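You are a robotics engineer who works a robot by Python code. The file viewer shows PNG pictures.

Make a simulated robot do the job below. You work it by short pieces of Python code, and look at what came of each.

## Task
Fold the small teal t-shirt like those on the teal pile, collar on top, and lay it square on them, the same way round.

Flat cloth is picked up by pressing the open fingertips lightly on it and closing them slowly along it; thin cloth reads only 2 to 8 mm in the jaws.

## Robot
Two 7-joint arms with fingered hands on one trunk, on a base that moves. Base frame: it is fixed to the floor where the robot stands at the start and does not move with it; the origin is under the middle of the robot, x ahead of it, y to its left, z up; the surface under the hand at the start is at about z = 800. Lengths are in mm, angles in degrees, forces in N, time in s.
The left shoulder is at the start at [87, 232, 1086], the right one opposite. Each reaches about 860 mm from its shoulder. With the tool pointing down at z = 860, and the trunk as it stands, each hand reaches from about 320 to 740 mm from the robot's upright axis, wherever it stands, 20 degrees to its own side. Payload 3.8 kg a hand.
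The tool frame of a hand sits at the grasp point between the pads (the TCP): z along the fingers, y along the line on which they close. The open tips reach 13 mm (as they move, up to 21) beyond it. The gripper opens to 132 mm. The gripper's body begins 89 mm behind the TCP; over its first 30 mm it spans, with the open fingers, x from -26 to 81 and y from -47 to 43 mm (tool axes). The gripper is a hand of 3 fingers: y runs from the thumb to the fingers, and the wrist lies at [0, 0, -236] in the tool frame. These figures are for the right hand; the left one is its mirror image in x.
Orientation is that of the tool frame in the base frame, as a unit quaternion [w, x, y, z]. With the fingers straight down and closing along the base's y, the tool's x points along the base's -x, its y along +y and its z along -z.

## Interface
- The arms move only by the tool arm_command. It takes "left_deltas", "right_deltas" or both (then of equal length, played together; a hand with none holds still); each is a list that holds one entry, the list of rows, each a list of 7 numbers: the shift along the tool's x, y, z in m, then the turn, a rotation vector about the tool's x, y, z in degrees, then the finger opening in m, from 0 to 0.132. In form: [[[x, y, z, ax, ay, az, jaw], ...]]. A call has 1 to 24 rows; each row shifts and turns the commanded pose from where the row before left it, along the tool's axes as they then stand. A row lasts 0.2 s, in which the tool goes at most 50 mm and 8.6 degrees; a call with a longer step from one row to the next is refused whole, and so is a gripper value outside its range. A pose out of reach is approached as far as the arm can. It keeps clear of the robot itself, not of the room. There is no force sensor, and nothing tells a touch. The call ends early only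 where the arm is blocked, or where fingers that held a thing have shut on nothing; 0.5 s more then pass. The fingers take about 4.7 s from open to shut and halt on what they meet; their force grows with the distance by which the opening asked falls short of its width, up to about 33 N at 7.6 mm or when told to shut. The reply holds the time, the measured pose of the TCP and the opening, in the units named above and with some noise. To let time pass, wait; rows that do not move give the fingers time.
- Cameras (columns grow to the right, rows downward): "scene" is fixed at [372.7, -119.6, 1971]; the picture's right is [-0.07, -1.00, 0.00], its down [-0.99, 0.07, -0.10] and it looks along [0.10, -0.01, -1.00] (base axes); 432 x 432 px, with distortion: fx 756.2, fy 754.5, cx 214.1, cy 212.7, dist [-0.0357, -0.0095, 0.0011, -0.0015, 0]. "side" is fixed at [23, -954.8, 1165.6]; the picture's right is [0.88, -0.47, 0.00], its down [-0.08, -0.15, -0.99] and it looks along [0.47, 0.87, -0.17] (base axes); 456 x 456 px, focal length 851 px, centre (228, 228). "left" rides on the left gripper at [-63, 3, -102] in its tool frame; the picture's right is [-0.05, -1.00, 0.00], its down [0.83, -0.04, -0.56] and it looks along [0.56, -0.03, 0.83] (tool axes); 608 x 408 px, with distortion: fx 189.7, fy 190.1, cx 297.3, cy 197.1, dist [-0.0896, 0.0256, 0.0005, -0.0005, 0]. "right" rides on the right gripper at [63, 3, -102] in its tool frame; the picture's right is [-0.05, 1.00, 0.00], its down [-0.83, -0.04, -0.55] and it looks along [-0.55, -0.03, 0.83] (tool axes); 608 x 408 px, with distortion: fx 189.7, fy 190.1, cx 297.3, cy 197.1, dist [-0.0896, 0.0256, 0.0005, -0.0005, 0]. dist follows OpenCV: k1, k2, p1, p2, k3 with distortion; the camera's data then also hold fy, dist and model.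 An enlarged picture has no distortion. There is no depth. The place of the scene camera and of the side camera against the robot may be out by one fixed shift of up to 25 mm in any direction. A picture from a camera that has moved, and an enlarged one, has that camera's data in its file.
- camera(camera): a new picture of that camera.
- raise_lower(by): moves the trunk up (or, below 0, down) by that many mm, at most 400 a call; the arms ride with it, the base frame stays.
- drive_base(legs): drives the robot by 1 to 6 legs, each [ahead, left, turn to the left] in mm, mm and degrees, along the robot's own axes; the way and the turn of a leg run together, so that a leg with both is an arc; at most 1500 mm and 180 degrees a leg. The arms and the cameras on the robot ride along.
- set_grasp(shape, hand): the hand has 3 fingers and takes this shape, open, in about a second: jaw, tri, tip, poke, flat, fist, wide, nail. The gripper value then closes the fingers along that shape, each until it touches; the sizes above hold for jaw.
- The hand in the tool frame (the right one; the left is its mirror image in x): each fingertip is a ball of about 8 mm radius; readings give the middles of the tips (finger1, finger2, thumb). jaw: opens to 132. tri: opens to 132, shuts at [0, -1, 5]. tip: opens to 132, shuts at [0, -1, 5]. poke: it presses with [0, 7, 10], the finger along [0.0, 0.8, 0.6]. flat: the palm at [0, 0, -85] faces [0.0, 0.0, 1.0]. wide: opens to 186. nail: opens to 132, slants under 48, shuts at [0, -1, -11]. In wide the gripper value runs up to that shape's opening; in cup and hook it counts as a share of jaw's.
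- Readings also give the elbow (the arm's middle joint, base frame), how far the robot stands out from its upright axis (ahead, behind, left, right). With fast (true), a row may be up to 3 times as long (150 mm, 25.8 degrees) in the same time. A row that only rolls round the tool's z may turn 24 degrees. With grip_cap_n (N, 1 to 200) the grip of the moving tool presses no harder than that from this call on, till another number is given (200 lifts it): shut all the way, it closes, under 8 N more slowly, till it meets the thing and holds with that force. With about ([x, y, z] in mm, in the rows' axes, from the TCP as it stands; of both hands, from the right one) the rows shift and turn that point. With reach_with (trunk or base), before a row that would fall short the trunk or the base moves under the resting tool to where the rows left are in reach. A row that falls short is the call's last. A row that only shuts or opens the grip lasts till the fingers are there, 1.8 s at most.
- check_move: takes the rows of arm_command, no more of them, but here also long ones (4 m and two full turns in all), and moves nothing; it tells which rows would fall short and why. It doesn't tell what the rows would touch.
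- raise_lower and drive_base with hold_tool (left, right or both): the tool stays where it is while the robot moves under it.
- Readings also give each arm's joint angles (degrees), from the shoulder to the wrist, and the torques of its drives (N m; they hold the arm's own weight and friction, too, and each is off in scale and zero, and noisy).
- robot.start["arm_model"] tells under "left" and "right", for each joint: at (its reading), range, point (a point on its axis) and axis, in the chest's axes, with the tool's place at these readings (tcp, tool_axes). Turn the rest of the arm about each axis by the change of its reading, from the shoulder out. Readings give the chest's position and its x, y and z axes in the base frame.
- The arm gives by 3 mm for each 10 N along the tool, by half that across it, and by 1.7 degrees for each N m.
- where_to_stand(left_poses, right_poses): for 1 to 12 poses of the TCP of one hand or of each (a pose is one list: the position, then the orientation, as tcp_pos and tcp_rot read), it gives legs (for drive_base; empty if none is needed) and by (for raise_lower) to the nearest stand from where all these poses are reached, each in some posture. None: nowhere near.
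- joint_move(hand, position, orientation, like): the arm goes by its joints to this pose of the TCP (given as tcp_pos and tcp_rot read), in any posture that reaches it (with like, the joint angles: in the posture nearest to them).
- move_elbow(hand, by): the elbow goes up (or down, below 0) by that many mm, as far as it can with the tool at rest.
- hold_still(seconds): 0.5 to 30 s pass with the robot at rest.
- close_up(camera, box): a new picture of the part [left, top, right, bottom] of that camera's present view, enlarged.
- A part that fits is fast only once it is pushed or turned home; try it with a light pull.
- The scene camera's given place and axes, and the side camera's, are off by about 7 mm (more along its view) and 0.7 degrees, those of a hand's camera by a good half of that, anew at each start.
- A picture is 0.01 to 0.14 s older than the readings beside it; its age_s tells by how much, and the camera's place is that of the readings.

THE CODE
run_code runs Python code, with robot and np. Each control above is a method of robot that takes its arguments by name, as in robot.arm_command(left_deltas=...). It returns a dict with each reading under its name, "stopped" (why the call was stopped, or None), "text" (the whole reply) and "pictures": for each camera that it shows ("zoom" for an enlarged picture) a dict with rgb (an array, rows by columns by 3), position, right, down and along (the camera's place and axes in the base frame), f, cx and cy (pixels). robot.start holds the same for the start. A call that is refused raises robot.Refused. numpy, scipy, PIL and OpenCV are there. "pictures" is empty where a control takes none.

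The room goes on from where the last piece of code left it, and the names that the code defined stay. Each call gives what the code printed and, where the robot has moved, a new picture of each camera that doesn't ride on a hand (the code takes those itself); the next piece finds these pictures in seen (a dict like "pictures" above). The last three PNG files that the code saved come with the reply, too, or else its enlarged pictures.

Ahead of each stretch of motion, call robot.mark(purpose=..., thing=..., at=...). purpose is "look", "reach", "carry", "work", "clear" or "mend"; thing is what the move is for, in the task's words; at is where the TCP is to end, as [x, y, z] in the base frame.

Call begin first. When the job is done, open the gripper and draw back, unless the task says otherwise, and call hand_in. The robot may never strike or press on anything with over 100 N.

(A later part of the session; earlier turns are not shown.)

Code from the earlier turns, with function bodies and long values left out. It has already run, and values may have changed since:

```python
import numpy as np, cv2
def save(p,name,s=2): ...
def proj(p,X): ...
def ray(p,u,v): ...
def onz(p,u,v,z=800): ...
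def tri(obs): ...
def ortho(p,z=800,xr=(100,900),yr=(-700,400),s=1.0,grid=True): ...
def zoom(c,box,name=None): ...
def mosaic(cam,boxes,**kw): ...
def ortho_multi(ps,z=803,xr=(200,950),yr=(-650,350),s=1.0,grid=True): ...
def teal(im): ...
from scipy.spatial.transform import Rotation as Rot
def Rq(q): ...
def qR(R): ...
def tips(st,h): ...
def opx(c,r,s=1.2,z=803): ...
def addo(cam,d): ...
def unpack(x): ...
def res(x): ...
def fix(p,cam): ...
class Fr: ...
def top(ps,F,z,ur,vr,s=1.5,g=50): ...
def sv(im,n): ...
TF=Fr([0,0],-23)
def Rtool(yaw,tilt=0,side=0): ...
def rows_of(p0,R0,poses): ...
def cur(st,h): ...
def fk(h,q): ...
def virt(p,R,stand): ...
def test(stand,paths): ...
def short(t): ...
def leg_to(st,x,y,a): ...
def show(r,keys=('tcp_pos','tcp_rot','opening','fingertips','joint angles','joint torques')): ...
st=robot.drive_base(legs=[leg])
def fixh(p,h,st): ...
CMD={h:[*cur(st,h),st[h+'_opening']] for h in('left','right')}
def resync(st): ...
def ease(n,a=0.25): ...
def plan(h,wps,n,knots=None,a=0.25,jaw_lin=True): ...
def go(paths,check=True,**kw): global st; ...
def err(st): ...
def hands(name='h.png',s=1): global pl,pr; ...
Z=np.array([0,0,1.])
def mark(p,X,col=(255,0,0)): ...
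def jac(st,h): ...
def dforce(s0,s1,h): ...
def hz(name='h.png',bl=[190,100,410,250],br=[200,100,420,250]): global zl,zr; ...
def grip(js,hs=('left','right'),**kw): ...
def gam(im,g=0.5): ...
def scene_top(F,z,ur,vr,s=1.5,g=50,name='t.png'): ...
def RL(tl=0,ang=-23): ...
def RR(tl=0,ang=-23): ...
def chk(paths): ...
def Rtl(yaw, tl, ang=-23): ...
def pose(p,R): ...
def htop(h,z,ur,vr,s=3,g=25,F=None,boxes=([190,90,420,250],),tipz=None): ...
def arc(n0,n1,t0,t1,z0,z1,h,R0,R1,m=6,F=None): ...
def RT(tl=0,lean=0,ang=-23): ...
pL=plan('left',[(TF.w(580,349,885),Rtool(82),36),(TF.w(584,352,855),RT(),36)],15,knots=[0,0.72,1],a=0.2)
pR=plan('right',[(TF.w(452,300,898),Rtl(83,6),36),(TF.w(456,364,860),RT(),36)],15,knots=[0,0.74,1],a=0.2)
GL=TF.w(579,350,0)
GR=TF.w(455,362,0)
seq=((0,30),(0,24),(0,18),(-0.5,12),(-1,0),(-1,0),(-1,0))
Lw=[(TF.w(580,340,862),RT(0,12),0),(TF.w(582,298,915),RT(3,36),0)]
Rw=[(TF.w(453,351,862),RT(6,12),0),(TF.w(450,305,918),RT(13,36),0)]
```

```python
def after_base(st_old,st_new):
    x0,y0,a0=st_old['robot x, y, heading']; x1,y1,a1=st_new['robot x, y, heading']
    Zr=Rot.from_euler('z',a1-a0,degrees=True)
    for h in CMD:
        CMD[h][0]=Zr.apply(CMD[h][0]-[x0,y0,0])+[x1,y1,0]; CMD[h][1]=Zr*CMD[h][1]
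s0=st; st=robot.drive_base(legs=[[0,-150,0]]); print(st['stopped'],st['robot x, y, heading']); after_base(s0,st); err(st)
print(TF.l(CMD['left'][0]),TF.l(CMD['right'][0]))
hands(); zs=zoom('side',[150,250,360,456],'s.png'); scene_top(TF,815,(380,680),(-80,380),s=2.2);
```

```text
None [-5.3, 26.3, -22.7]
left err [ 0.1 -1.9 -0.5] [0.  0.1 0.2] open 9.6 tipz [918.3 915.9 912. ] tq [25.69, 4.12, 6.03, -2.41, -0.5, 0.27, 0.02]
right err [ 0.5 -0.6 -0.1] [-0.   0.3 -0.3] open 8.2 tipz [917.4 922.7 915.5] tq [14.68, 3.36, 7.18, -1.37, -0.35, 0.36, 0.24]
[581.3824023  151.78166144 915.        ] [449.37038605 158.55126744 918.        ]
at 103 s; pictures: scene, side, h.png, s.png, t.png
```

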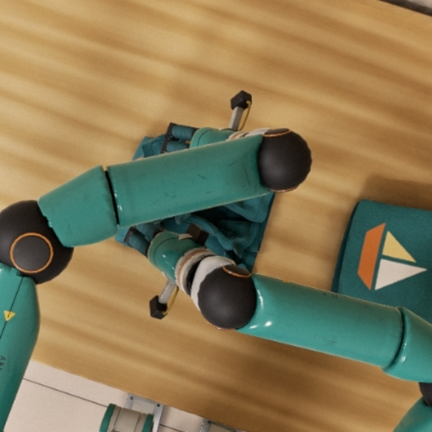

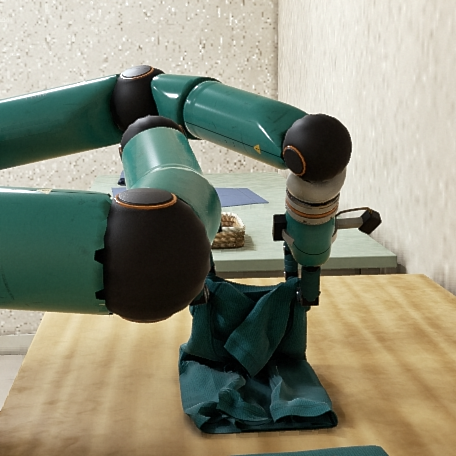

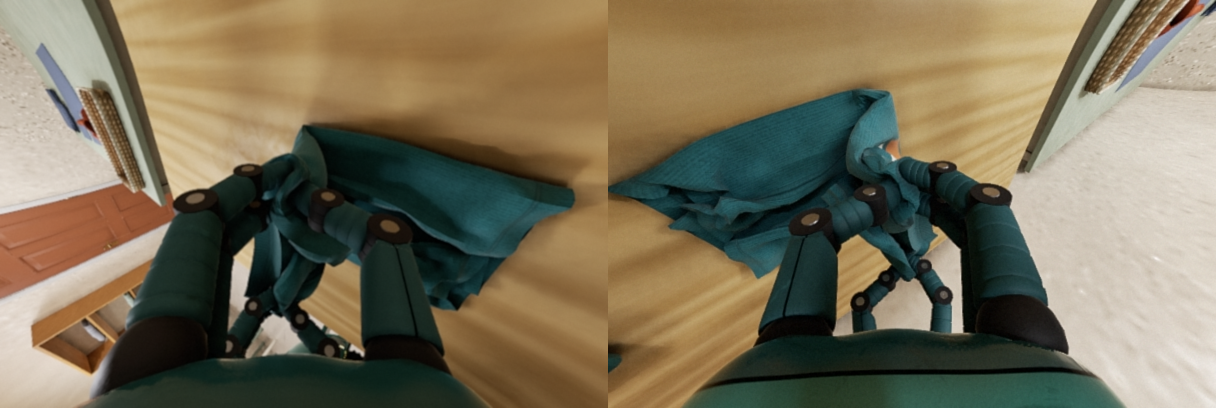

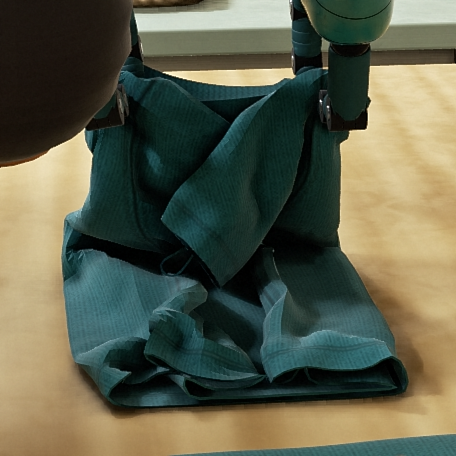

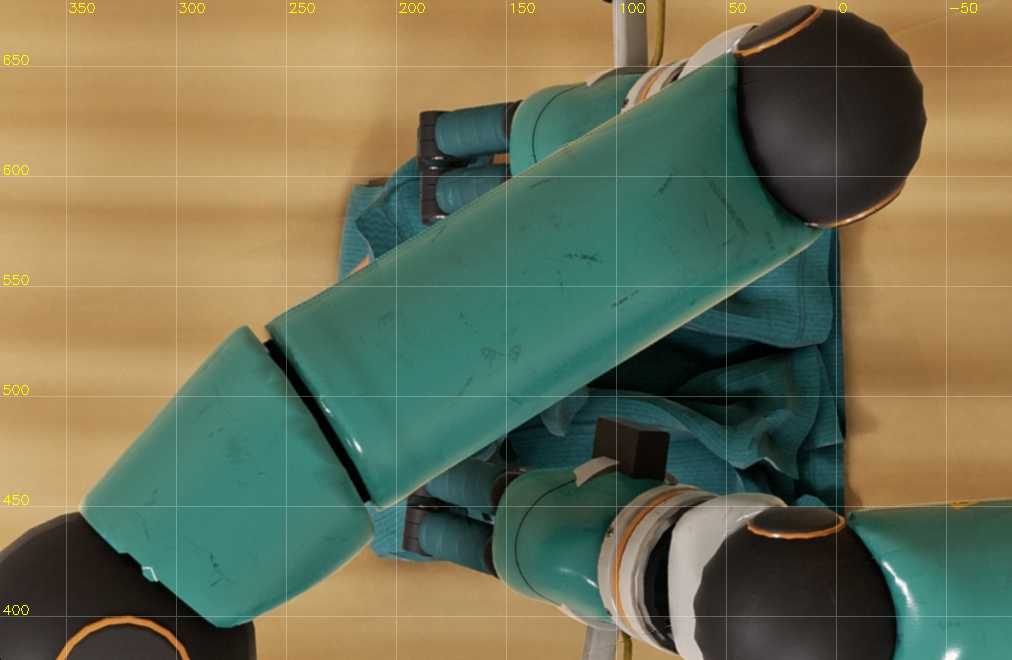

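```python
best=None
for lean in (68,63,58,53):
    Lw=[(TF.w(582,108,892),RT(7,(36+lean)/2),0),(TF.w(582,80,853),RT(11,lean),0)]
    Rw=[(TF.w(449,112,895),RT(14,(36+lean)/2),0),(TF.w(448,83,856),RT(16,lean),0)]
    paths={'left':plan('left',Lw,9,knots=[0,.5,1],a=0.3),'right':plan('right',Rw,9,knots=[0,.5,1],a=0.3)}
    t_=chk(paths); print(lean,t_[:200])
    if 'every row' in t_: best=lean; break
if best:
    go(paths); err(st); hands(); zs=zoom('side',[150,280,360,456],'s.png'); scene_top(TF,815,(380,680),(-80,380),s=2.2);
```

```text
68 every row is in reach
left err [-1.6 -2.6 -0.9] [ 0.1 -0.1  0.5] open 7.9 tipz [859.5 856.1 848. ] tq [24.91, 3.44, 0.62, -4.37, -0.8, 0.23, -0.01]
right err [ 0.6 -1.7  0.3] [-0.2  0.3 -0.1] open 8.2 tipz [859.5 863.5 852.5] tq [11.16, 5.77, 6.62, 1.49, -0.22, 0.65, 0.26]
at 105 s; pictures: scene, side, h.png, s.png, t.png
```

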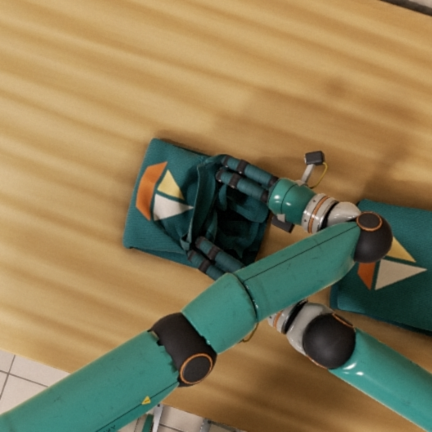

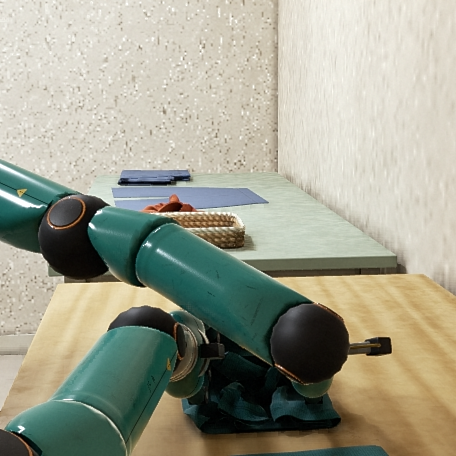

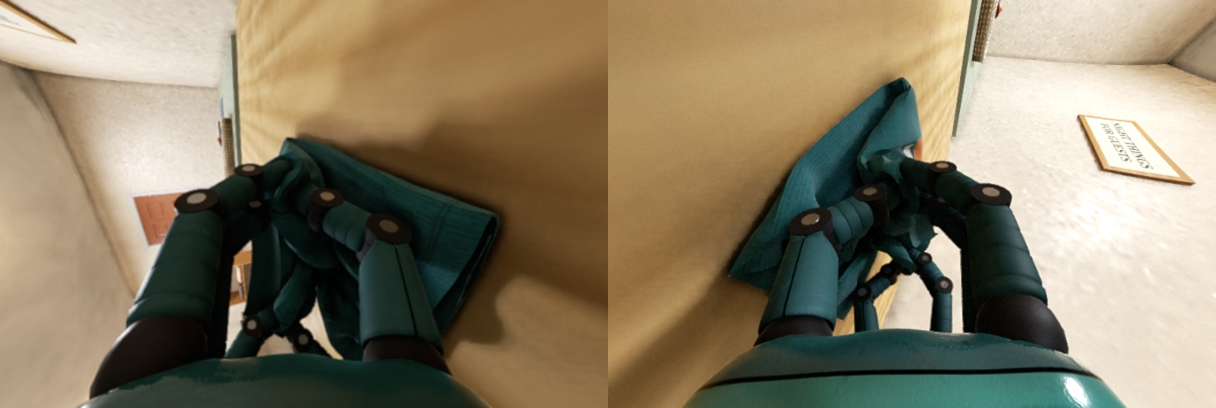

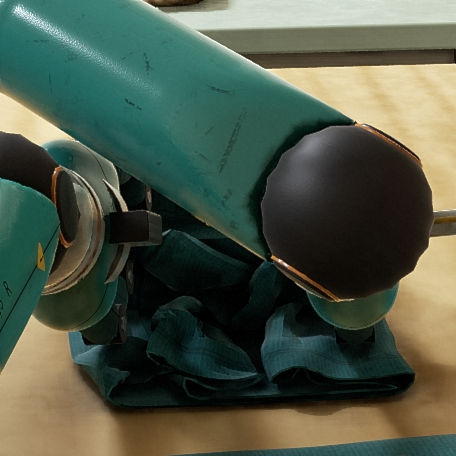

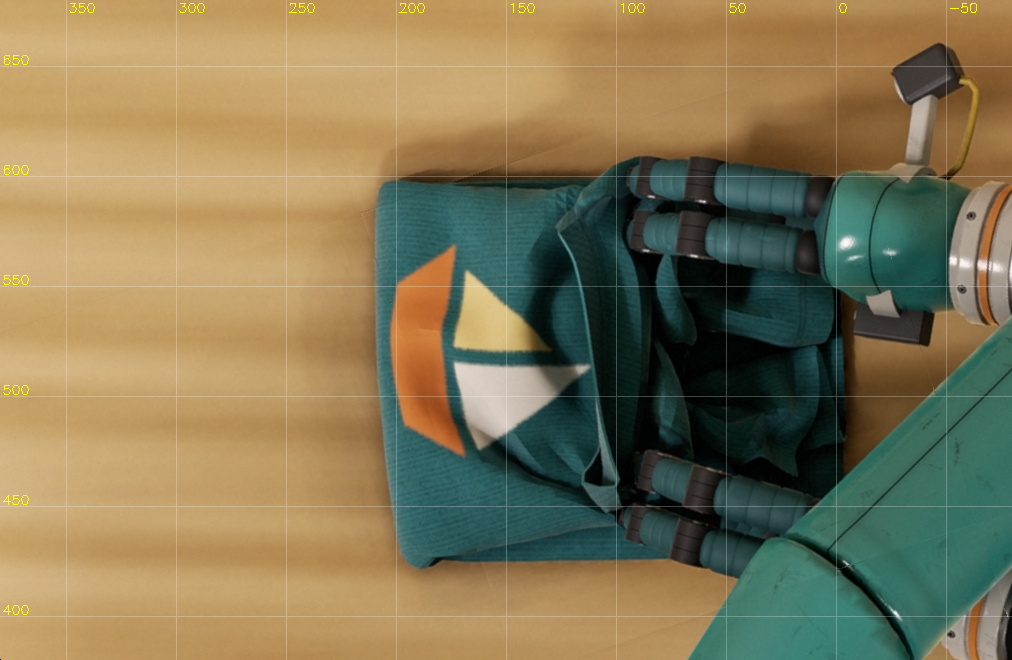

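```python
for lean,tl in ((68,11),(68,15),(63,15),(58,15)):
    paths={'left':plan('left',[(TF.w(582,47,851),RT(tl,lean),0)],5,a=0.45),'right':plan('right',[(TF.w(446,57,853),RT(tl+5,lean),0)],5,a=0.45)}
    t_=chk(paths); print(lean,tl,t_[:200])
    if 'every row' in t_:
        go(paths); err(st); hands(); zs=zoom('side',[150,280,360,456],'s.png'); scene_top(TF,820,(380,680),(-80,300),s=2.6); break
```

```text
68 11 left hand would fall short: row 2, 3, 4 (row 2: joint 6 at its end (1 is at the shoulder); short by 9.0 mm and 0.0 degrees; the last pose is in reach with the trunk moved by -100.0 mm; with reach_with
68 15 left hand would fall short: row 2, 4 (row 2: the arm is stretched; short by 6.0 mm and 1.0 degrees; the last pose is in reach with the trunk moved by -50.0 mm; with reach_with the robot looks for a pl
63 15 every row is in reach
left err [-0.5 -2.4  0.5] [ 0.2 -0.3  0.3] open 7.9 tipz [858.9 854.5 847.6] tq [24.02, 3.27, 1.93, -4.68, -0.75, 0.18, 0.03]
right err [ 0.9 -1.8 -0.4] [-0.1  0.1 -0.2] open 8.2 tipz [854.7 860.1 848.9] tq [9.47, 5.91, 6.59, 1.2, -0.19, 0.74, 0.27]
at 109 s; pictures: scene, side, h.png, s.png, t.png
```

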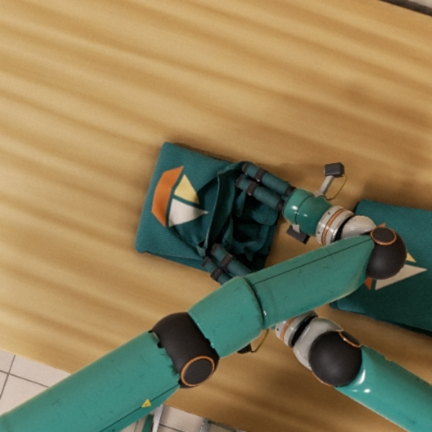

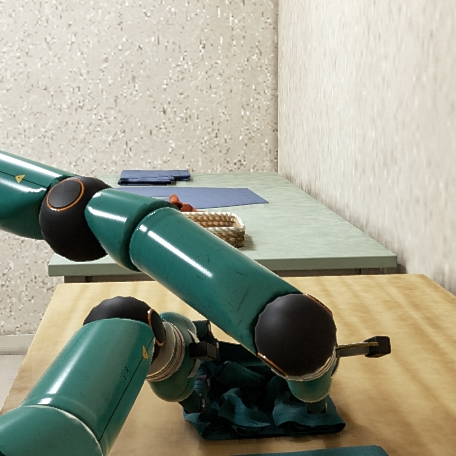

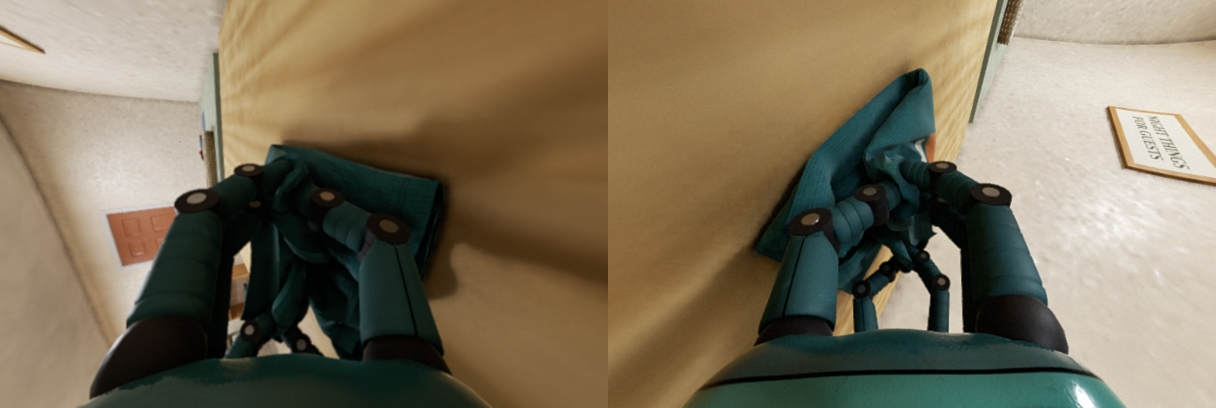

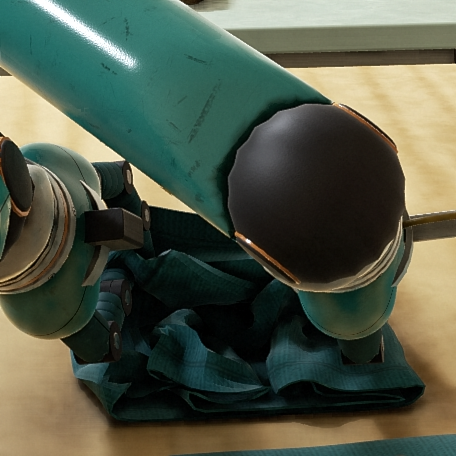

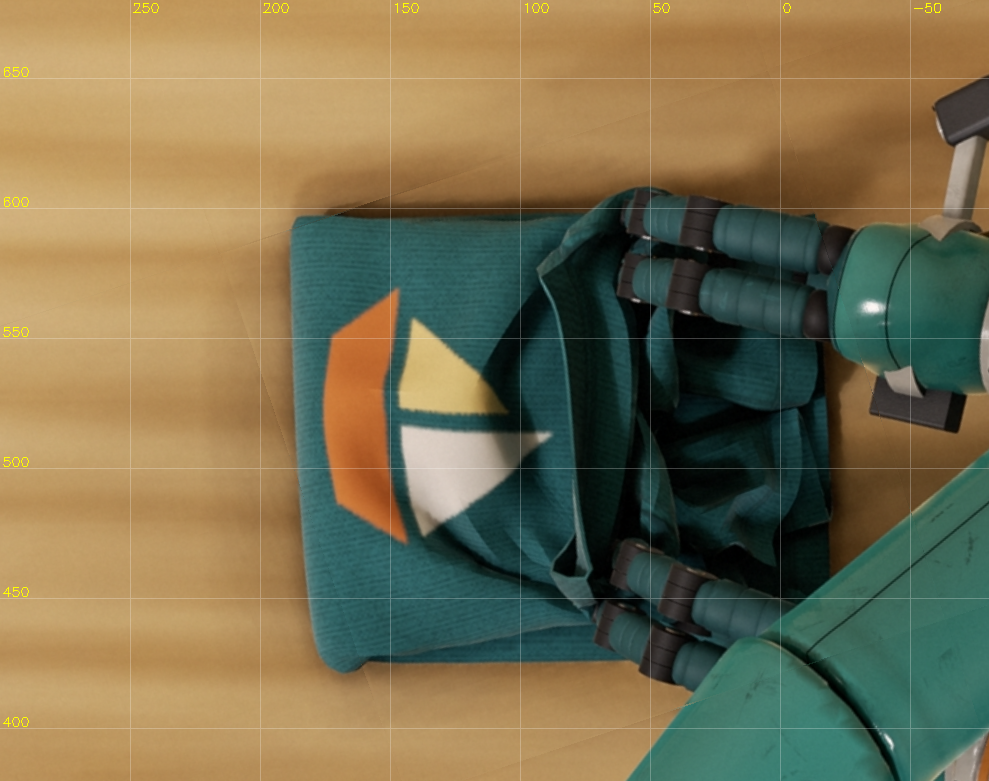

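```python
robot.mark(purpose='mend',thing='collar half of the small teal t-shirt',at=[float(a) for a in TF.w(582,14,852)])
Lw=[(TF.w(582,66,898),RT(13,55),0),(TF.w(582,95,946),RT(11,46),0)]
Rw=[(TF.w(447,73,896),RT(18,55),0),(TF.w(448,97,939),RT(16,46),0)]
go({'left':plan('left',Lw,7,knots=[0,.5,1],a=0.35),'right':plan('right',Rw,7,knots=[0,.5,1],a=0.35)})
err(st); hands(); zs=zoom('side',[150,250,360,456],'s.png'); scene_top(TF,815,(380,680),(-80,300),s=2.6);
```

```text
left err [-0.8 -2.7 -0.2] [-0.  -0.1  0.2] open 6.9 tipz [950.3 945.9 943.5] tq [25.37, 5.48, 4.01, -4.78, -0.7, 0.38, -0.05]
right err [ 0.6 -1.3 -0.1] [-0.1  0.5 -0.3] open 7.9 tipz [938.7 945.  935.9] tq [12.39, 4.62, 7.22, -1.02, -0.51, 0.61, 0.26]
at 112 s; pictures: scene, side, h.png, s.png, t.png
```

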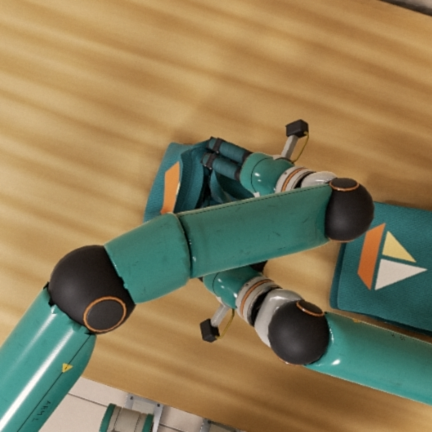

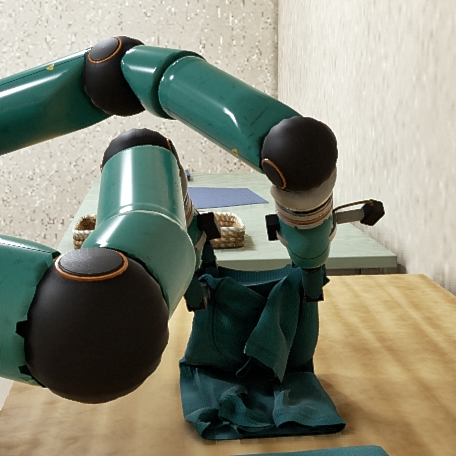

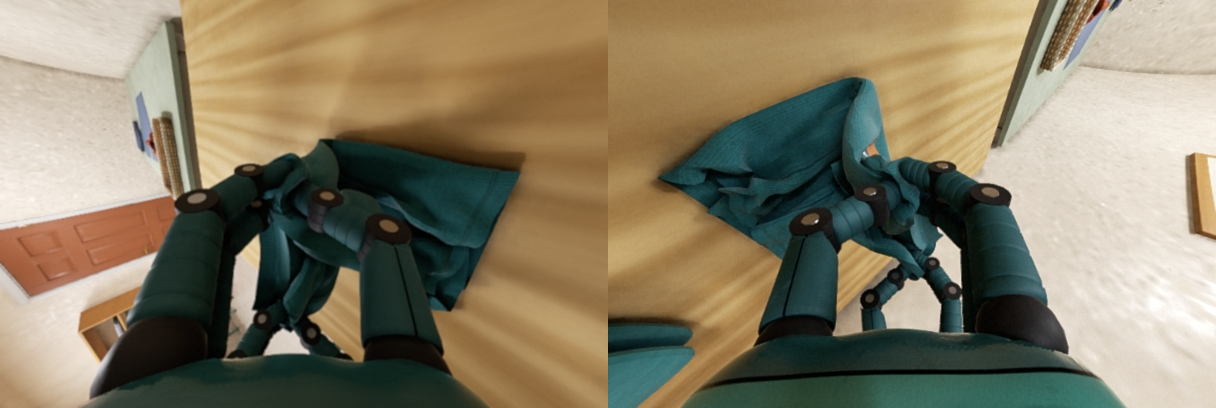

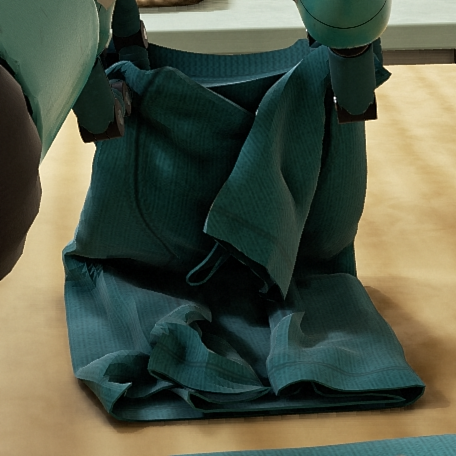

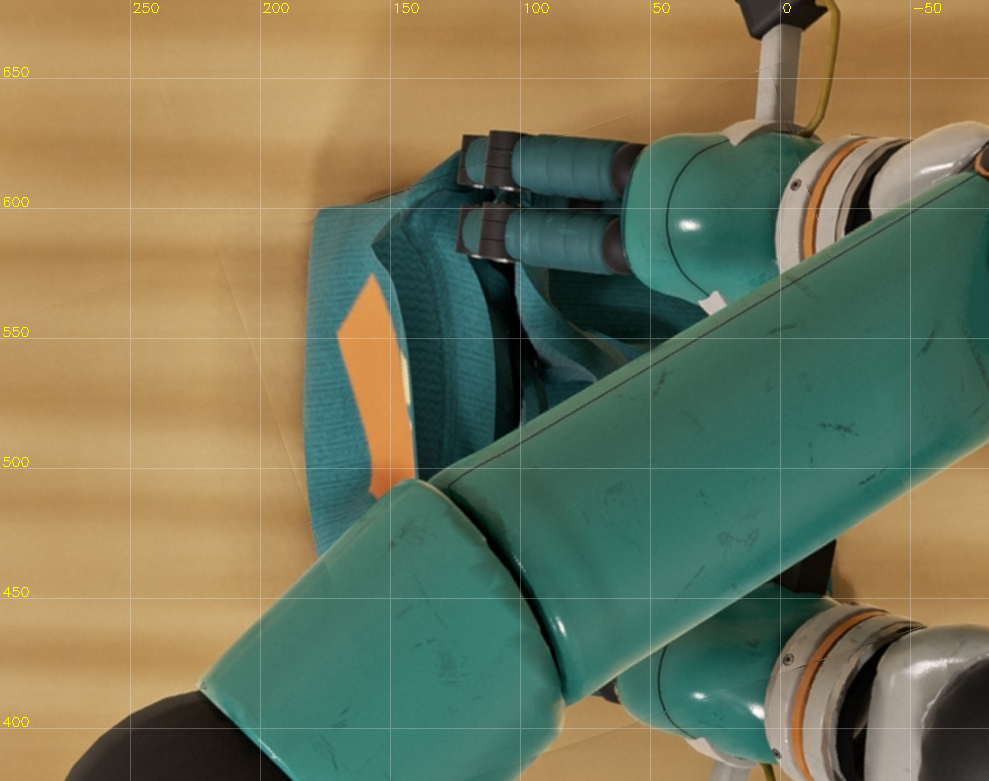

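```python
robot.mark(purpose='work',thing='collar half of the small teal t-shirt',at=[float(a) for a in TF.w(582,6,852)])
for lean,tl in ((50,17),(46,17),(42,17),(38,17)):
    Lw=[(TF.w(582,84,962),RT(11,46),0),(TF.w(582,46,934),RT(14,46),0),(TF.w(582,17,890),RT(tl-1,lean),0),(TF.w(582,7,853),RT(tl,lean),0)]
    Rw=[(TF.w(448,87,953),RT(16,46),0),(TF.w(447,51,926),RT(19,46),0),(TF.w(445,24,887),RT(tl+4,lean),0),(TF.w(444,15,854),RT(tl+5,lean),0)]
    k=[0,0.16,0.45,0.78,1]
    paths={'left':plan('left',Lw,11,knots=k,a=0.25),'right':plan('right',Rw,11,knots=k,a=0.25)}
    t_=chk(paths); print(lean,tl,t_[:200])
    if 'every row' in t_:
        go(paths); err(st); hands(); zs=zoom('side',[150,280,360,456],'s.png'); scene_top(TF,820,(380,680),(-100,280),s=2.6); break
```

```text
50 17 every row is in reach
left err [-1.8 -2.  -0.3] [0.1 0.1 0.4] open 6.3 tipz [858.4 852.6 850.2] tq [24.75, 4.84, 2.37, -4.43, -0.63, 0.15, 0.0]
right err [ 0.6 -1.5 -0.2] [-0.4  0.7 -0. ] open 7.6 tipz [853.6 861.  850.6] tq [9.54, 6.08, 5.87, 0.16, -0.4, 0.6, 0.18]
at 116 s; pictures: scene, side, h.png, s.png, t.png
```

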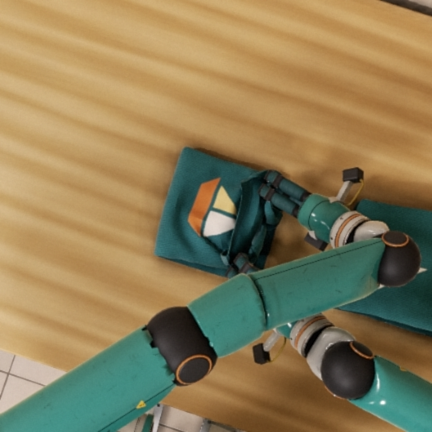

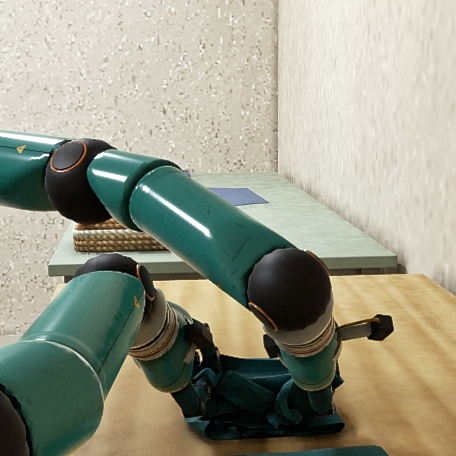

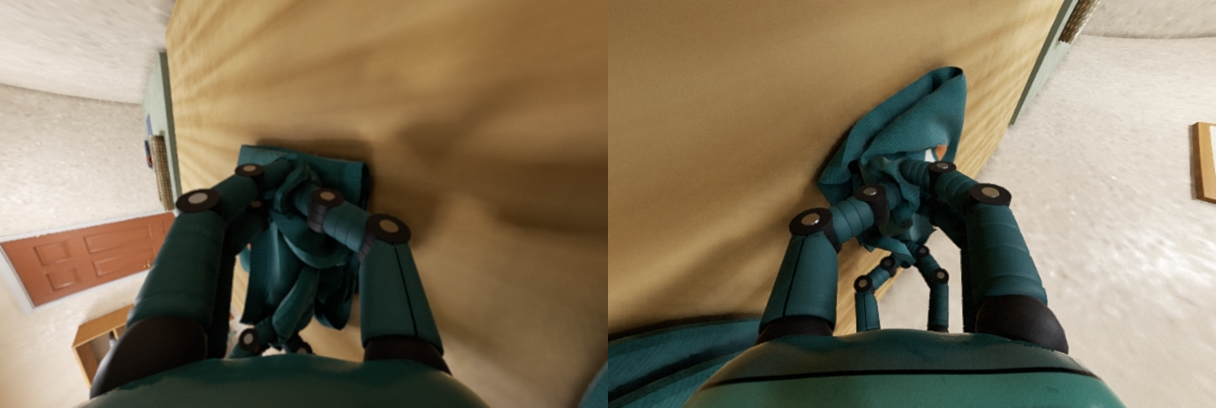

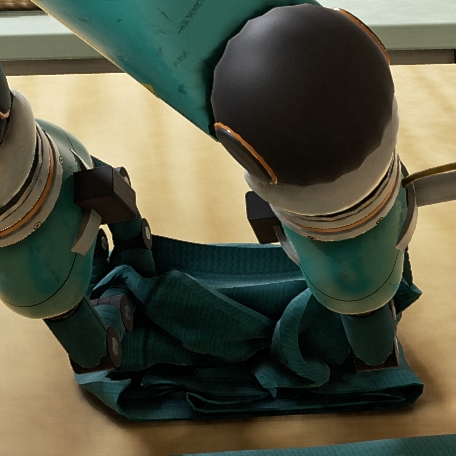

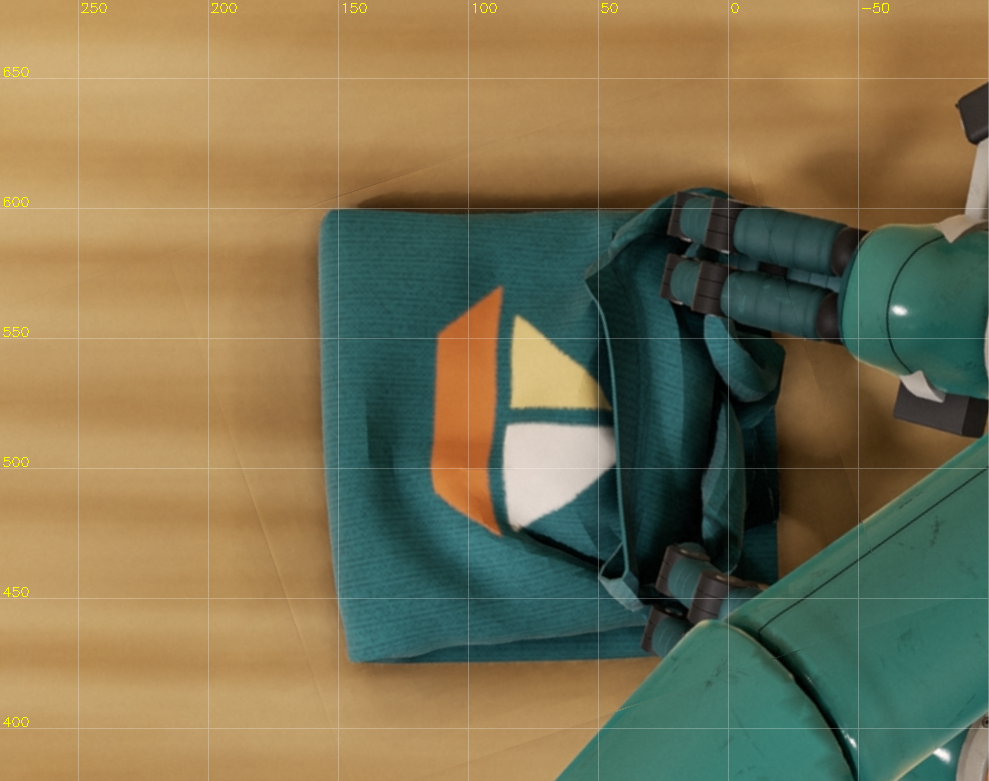

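```python
robot.mark(purpose='clear',thing='collar half of the small teal t-shirt',at=[float(a) for a in TF.w(582,0,890)])
grip([12,22,30])
robot.mark(purpose='reach',thing='folded small teal t-shirt',at=[float(a) for a in TF.w(582,146,813)])
Lw=[(TF.w(580,2,888),RT(15,44),32),(TF.w(582,60,925),RT(8,22),34),(TF.w(582,135,900),RT(1,0),34),(TF.w(582,146,866),RT(0,-5),34)]
Rw=[(TF.w(442,8,889),RT(20,44),32),(TF.w(442,58,925),RT(13,22),34),(TF.w(442,126,900),RT(3,0),34),(TF.w(442,137,866),RT(0,-5),34)]
k=[0,0.17,0.48,0.82,1]
paths={'left':plan('left',Lw,14,knots=k,a=0.2),'right':plan('right',Rw,14,knots=k,a=0.2)}
if go(paths):
    err(st); hands(); zs=zoom('side',[150,320,360,456],'s.png'); scene_top(TF,820,(380,680),(-120,260),s=2.6)
```

```text
left err [-0.6 -3.4 -0.3] [-0.2 -0.   0.3] open 32.0 tipz [858.7 857.6 864.1] tq [24.25, 2.41, 7.11, -2.59, -0.13, -0.12, 0.02]
right err [ 0.  -1.8 -0.2] [-0.2 -0.2 -0.5] open 33.0 tipz [857.6 858.9 864.7] tq [15.07, 5.14, 6.34, -1.54, -0.29, -0.06, 0.27]
at 121 s; pictures: scene, side, h.png, s.png, t.png
```

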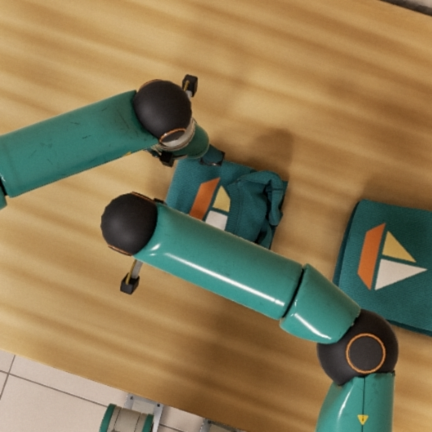

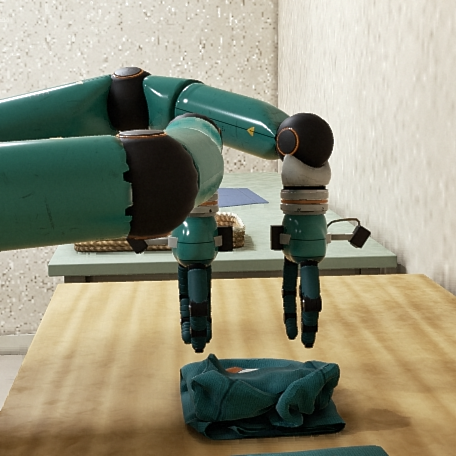

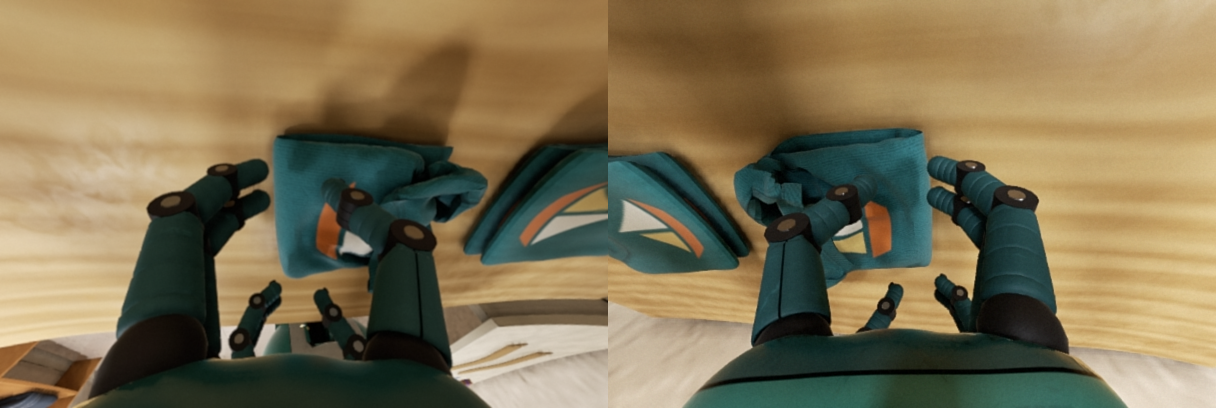

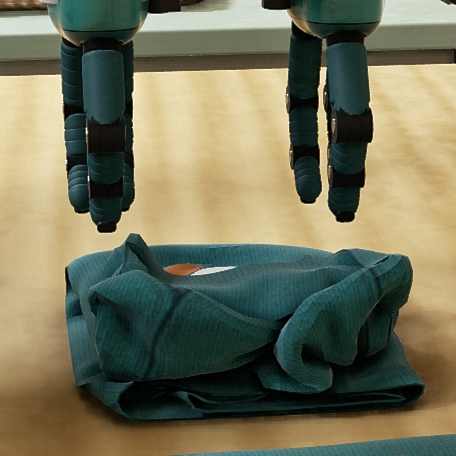

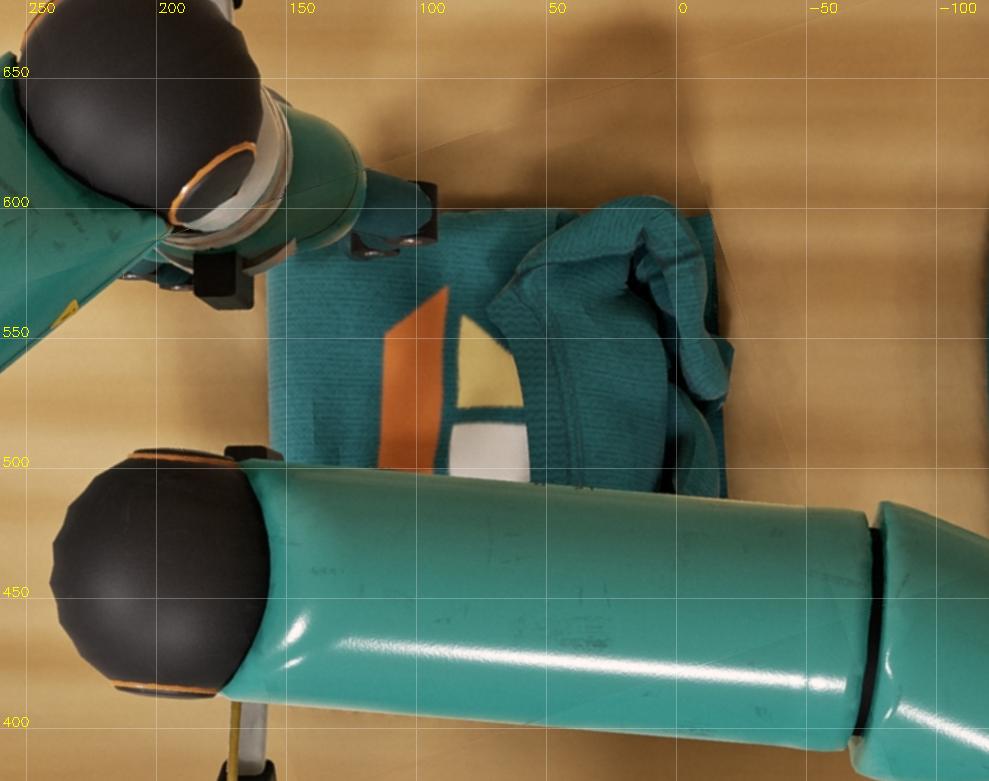

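```python
sv(np.hstack([htop('left',815,(520,640),(70,210),s=4),htop('right',815,(385,505),(70,210),s=4)]),'a.png')
zl=zoom('left',[240,110,500,290]); zr=zoom('right',[110,110,370,290]); sv(np.hstack([gam(zl['rgb'],0.7),gam(zr['rgb'],0.7)]),'b.png')
print(TF.l(tips(st,'left')).round(1),TF.l(tips(st,'right')).round(1))
```

```text
[[595.2 166.6 858.7]
 [571.1 165.2 857.6]
 [581.9 116.1 864.1]] [[430.4 160.3 857.6]
 [453.9 160.5 858.9]
 [443.4 109.5 864.7]]
at 121 s; pictures: a.png, b.png
```

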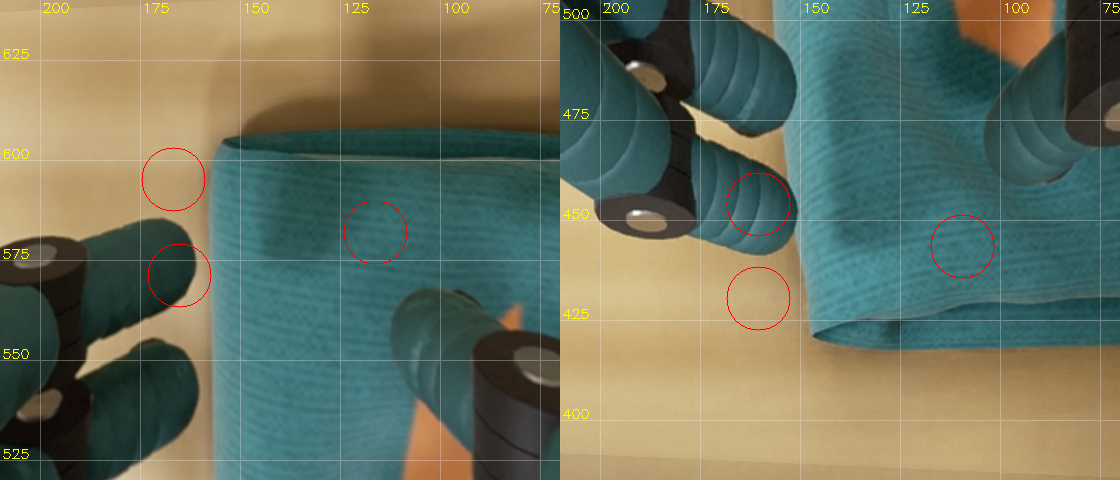

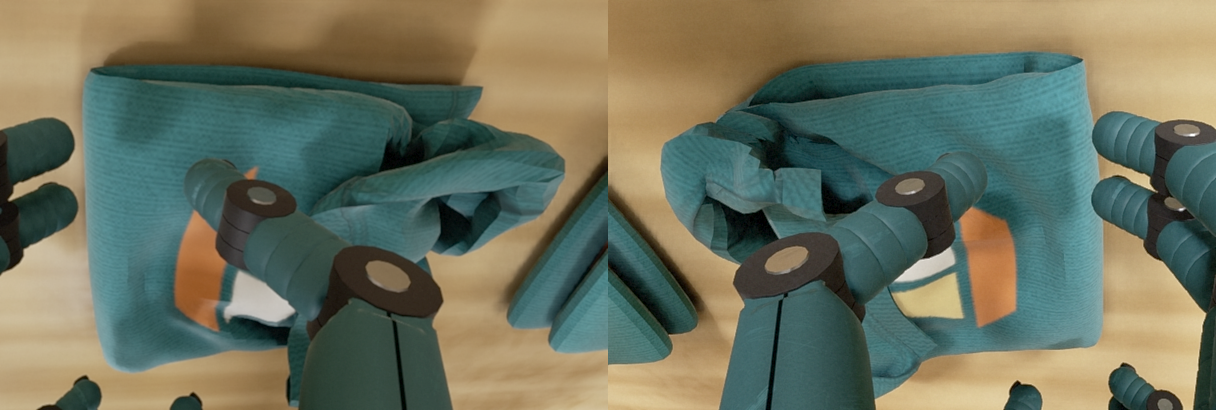

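```python
RP=RT(0,-5); nL,nR=583,443; tL,tR=148,137
go({'left':plan('left',[(TF.w(nL,tL,836),RP,34),(TF.w(nL,tL,815),RP,34)],6),'right':plan('right',[(TF.w(nR,tR,836),RP,34),(TF.w(nR,tR,814.5),RP,34)],6)}); err(st)
a=zoom('left',[200,110,420,260]); b=zoom('right',[190,110,410,260])
seq=((0,29,2.5),(0,24,5),(0,19,7.5),(-0.5,14,10),(-1,9,12.5),(-1.5,0,15),(-1.5,0,17),(-1.5,0,17),(-1.5,0,17))
go({'left':[(TF.w(nL,tL-s,815+d),RP,j) for d,j,s in seq],'right':[(TF.w(nR,tR-s,814.5+d),RP,j) for d,j,s in seq]},check=False); err(st); print(st['left_fingertips'],st['right_fingertips'])
c=zoom('left',[200,110,420,260]); d=zoom('right',[190,110,410,260]); sv(gam(np.vstack([np.hstack([a['rgb'],b['rgb']]),np.hstack([c['rgb'],d['rgb']])]),0.7),'a.png'); hands()
```

```text
left err [-1.1 -2.8  1.3] [-0.2 -0.   0.5] open 32.3 tipz [809.3 808.2 814.7] tq [22.36, 3.57, 6.36, -1.87, -0.16, -0.08, -0.04]
right err [ 0.1 -1.4  0.6] [-0.1 -0.1 -0.5] open 34.0 tipz [806.8 808.1 814.1] tq [14.3, 3.93, 5.93, -1.21, -0.22, -0.01, 0.24]
left err [-0.3 -2.5  1. ] [-0.3  0.   0.5] open 14.5 tipz [811.  810.8 815.4] tq [23.9, 2.91, 6.64, -1.73, -0.06, -0.32, -0.01]
right err [ 0.5 -1.4  1.6] [-0.2 -0.2 -0.5] open 16.2 tipz [811.7 810.3 814.4] tq [14.06, 4.44, 5.42, -1.44, -0.15, -0.4, 0.23]
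[[-12.4, 10.2, 2.7], [12.4, 8.6, 3.0], [-0.5, -9.3, -0.1]] [[12.2, 9.4, 2.1], [-13.1, 11.3, 3.4], [0.1, -11.2, 1.1]]
at 125 s; pictures: scene, side, a.png, h.png
```

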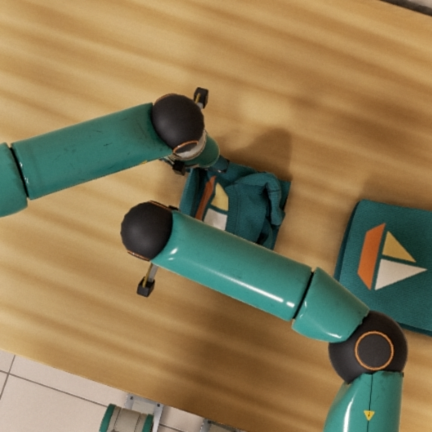

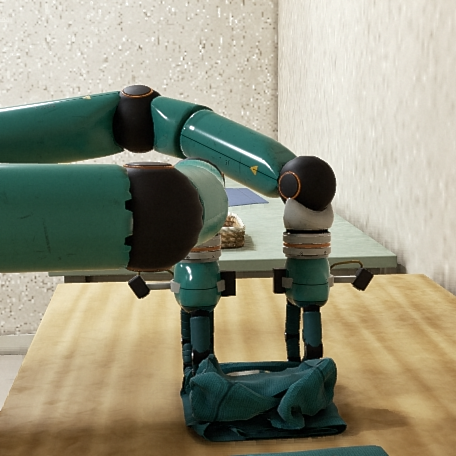

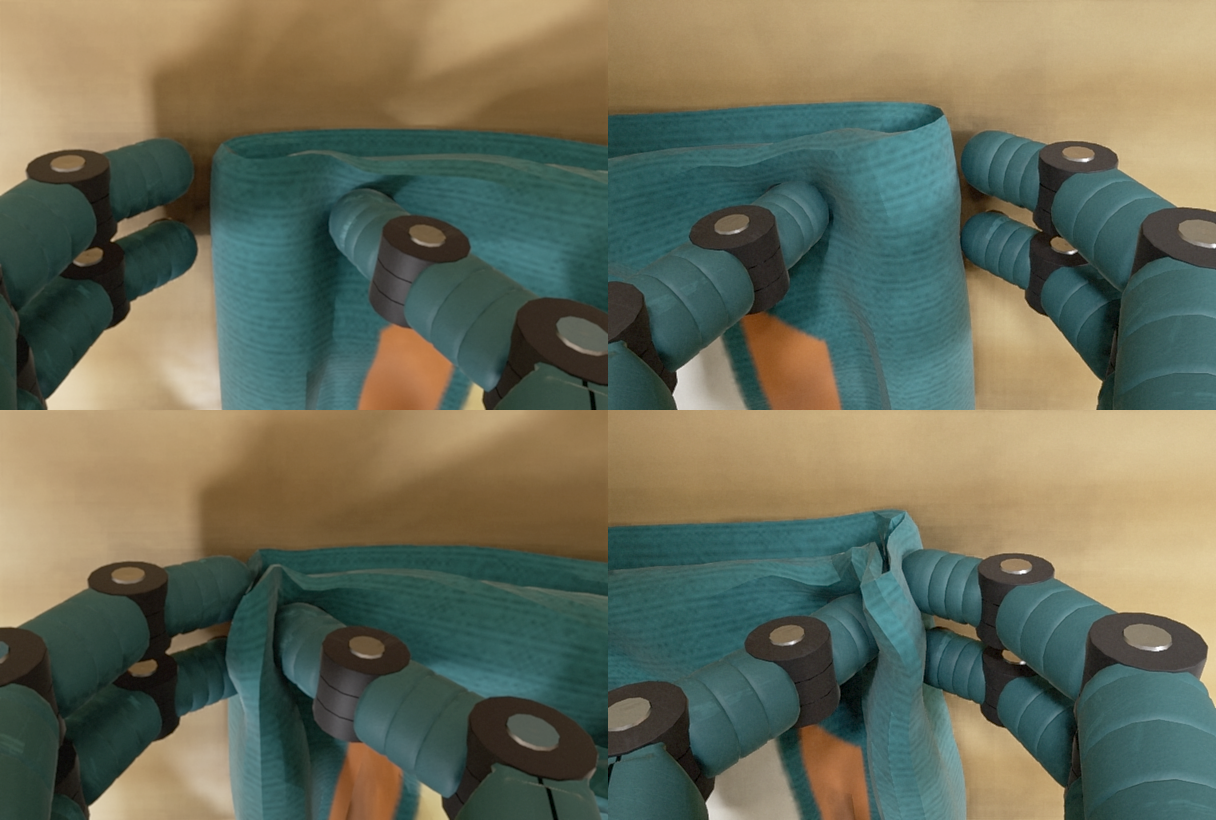

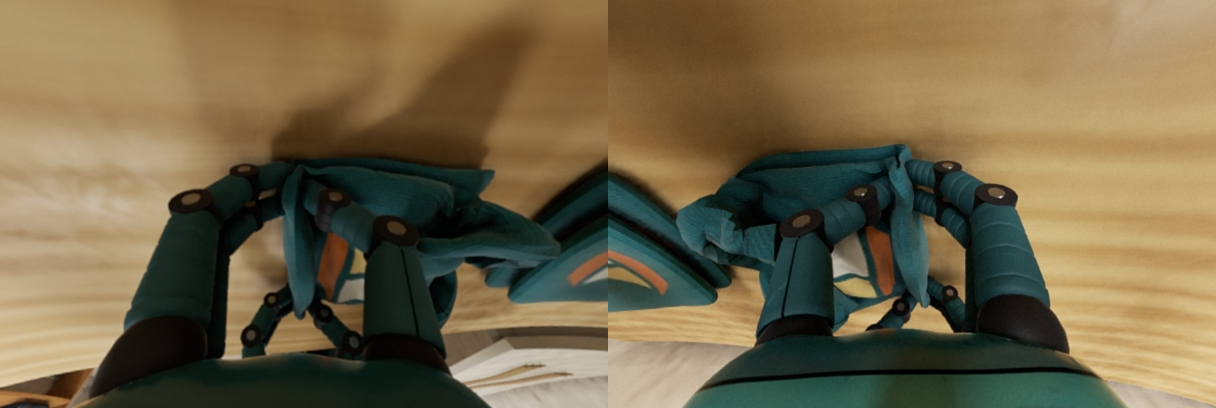

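```python
robot.mark(purpose='carry',thing='folded small teal t-shirt',at=[float(a) for a in TF.w(583,20,1085)])
Lw=[(TF.w(583,118,880),RT(1,4),0),(TF.w(583,62,985),RT(4,18),0),(TF.w(583,30,1085),RT(6,28),0)]
Rw=[(TF.w(443,108,880),RT(4,4),0),(TF.w(442,55,985),RT(11,18),0),(TF.w(441,28,1085),RT(14,28),0)]
k=[0,0.24,0.63,1]
paths={'left':plan('left',Lw,13,knots=k,a=0.3),'right':plan('right',Rw,13,knots=k,a=0.3)}
if go(paths):
    err(st); hands(s=1); zs=zoom('side',[130,150,400,456],'s.png')
```

```text
NOT MOVED: left hand would fall short: row 12 (row 12: joint 6 at its end (1 is at the shoulder); short by 6.0 mm and 1.0 degrees; no clear posture reaches the last pose from here; it does with the base 71.0 mm ahead and -71.0 to the left; it does with the tool turned by [-5.0, -12.0, -7.0] degrees about the base axes; with reach_with the robot looks for a place from which the rows are in reach)
at 125 s; pictures: scene, side
```

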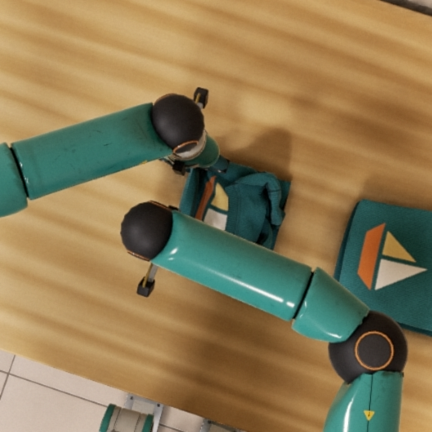

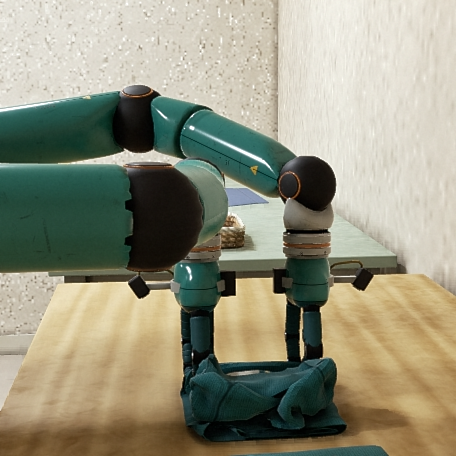

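```python
for lean,tl in ((20,12),(14,14),(8,14)):
    Lw=[(TF.w(583,118,880),RT(2,2),0),(TF.w(583,66,985),RT(tl*0.6,lean*0.6),0),(TF.w(583,40,1085),RT(tl,lean),0)]
    Rw=[(TF.w(443,108,880),RT(4,2),0),(TF.w(442,59,985),RT(tl*0.6+5,lean*0.6),0),(TF.w(440,38,1085),RT(tl+7,lean),0)]
    paths={'left':plan('left',Lw,13,knots=k,a=0.3),'right':plan('right',Rw,13,knots=k,a=0.3)}
    if go(paths):
        print(lean,tl); err(st); hands(s=1); zs=zoom('side',[130,150,400,456],'s.png'); break
```

```text
20 12
left err [-0.2 -2.  -0.1] [0.1 0.2 0.3] open 12.9 tipz [1086.8 1081.4 1081.9] tq [23.57, 4.56, 4.23, -4.08, -0.52, -0.24, 0.05]
right err [ 1.5 -2.3  0.3] [-0.   0.4 -0.3] open 13.9 tipz [1082.  1089.  1081.3] tq [13.09, 3.16, 6.3, -3.39, -0.37, 0.22, 0.22]
at 129 s; pictures: scene, side, h.png, s.png
```

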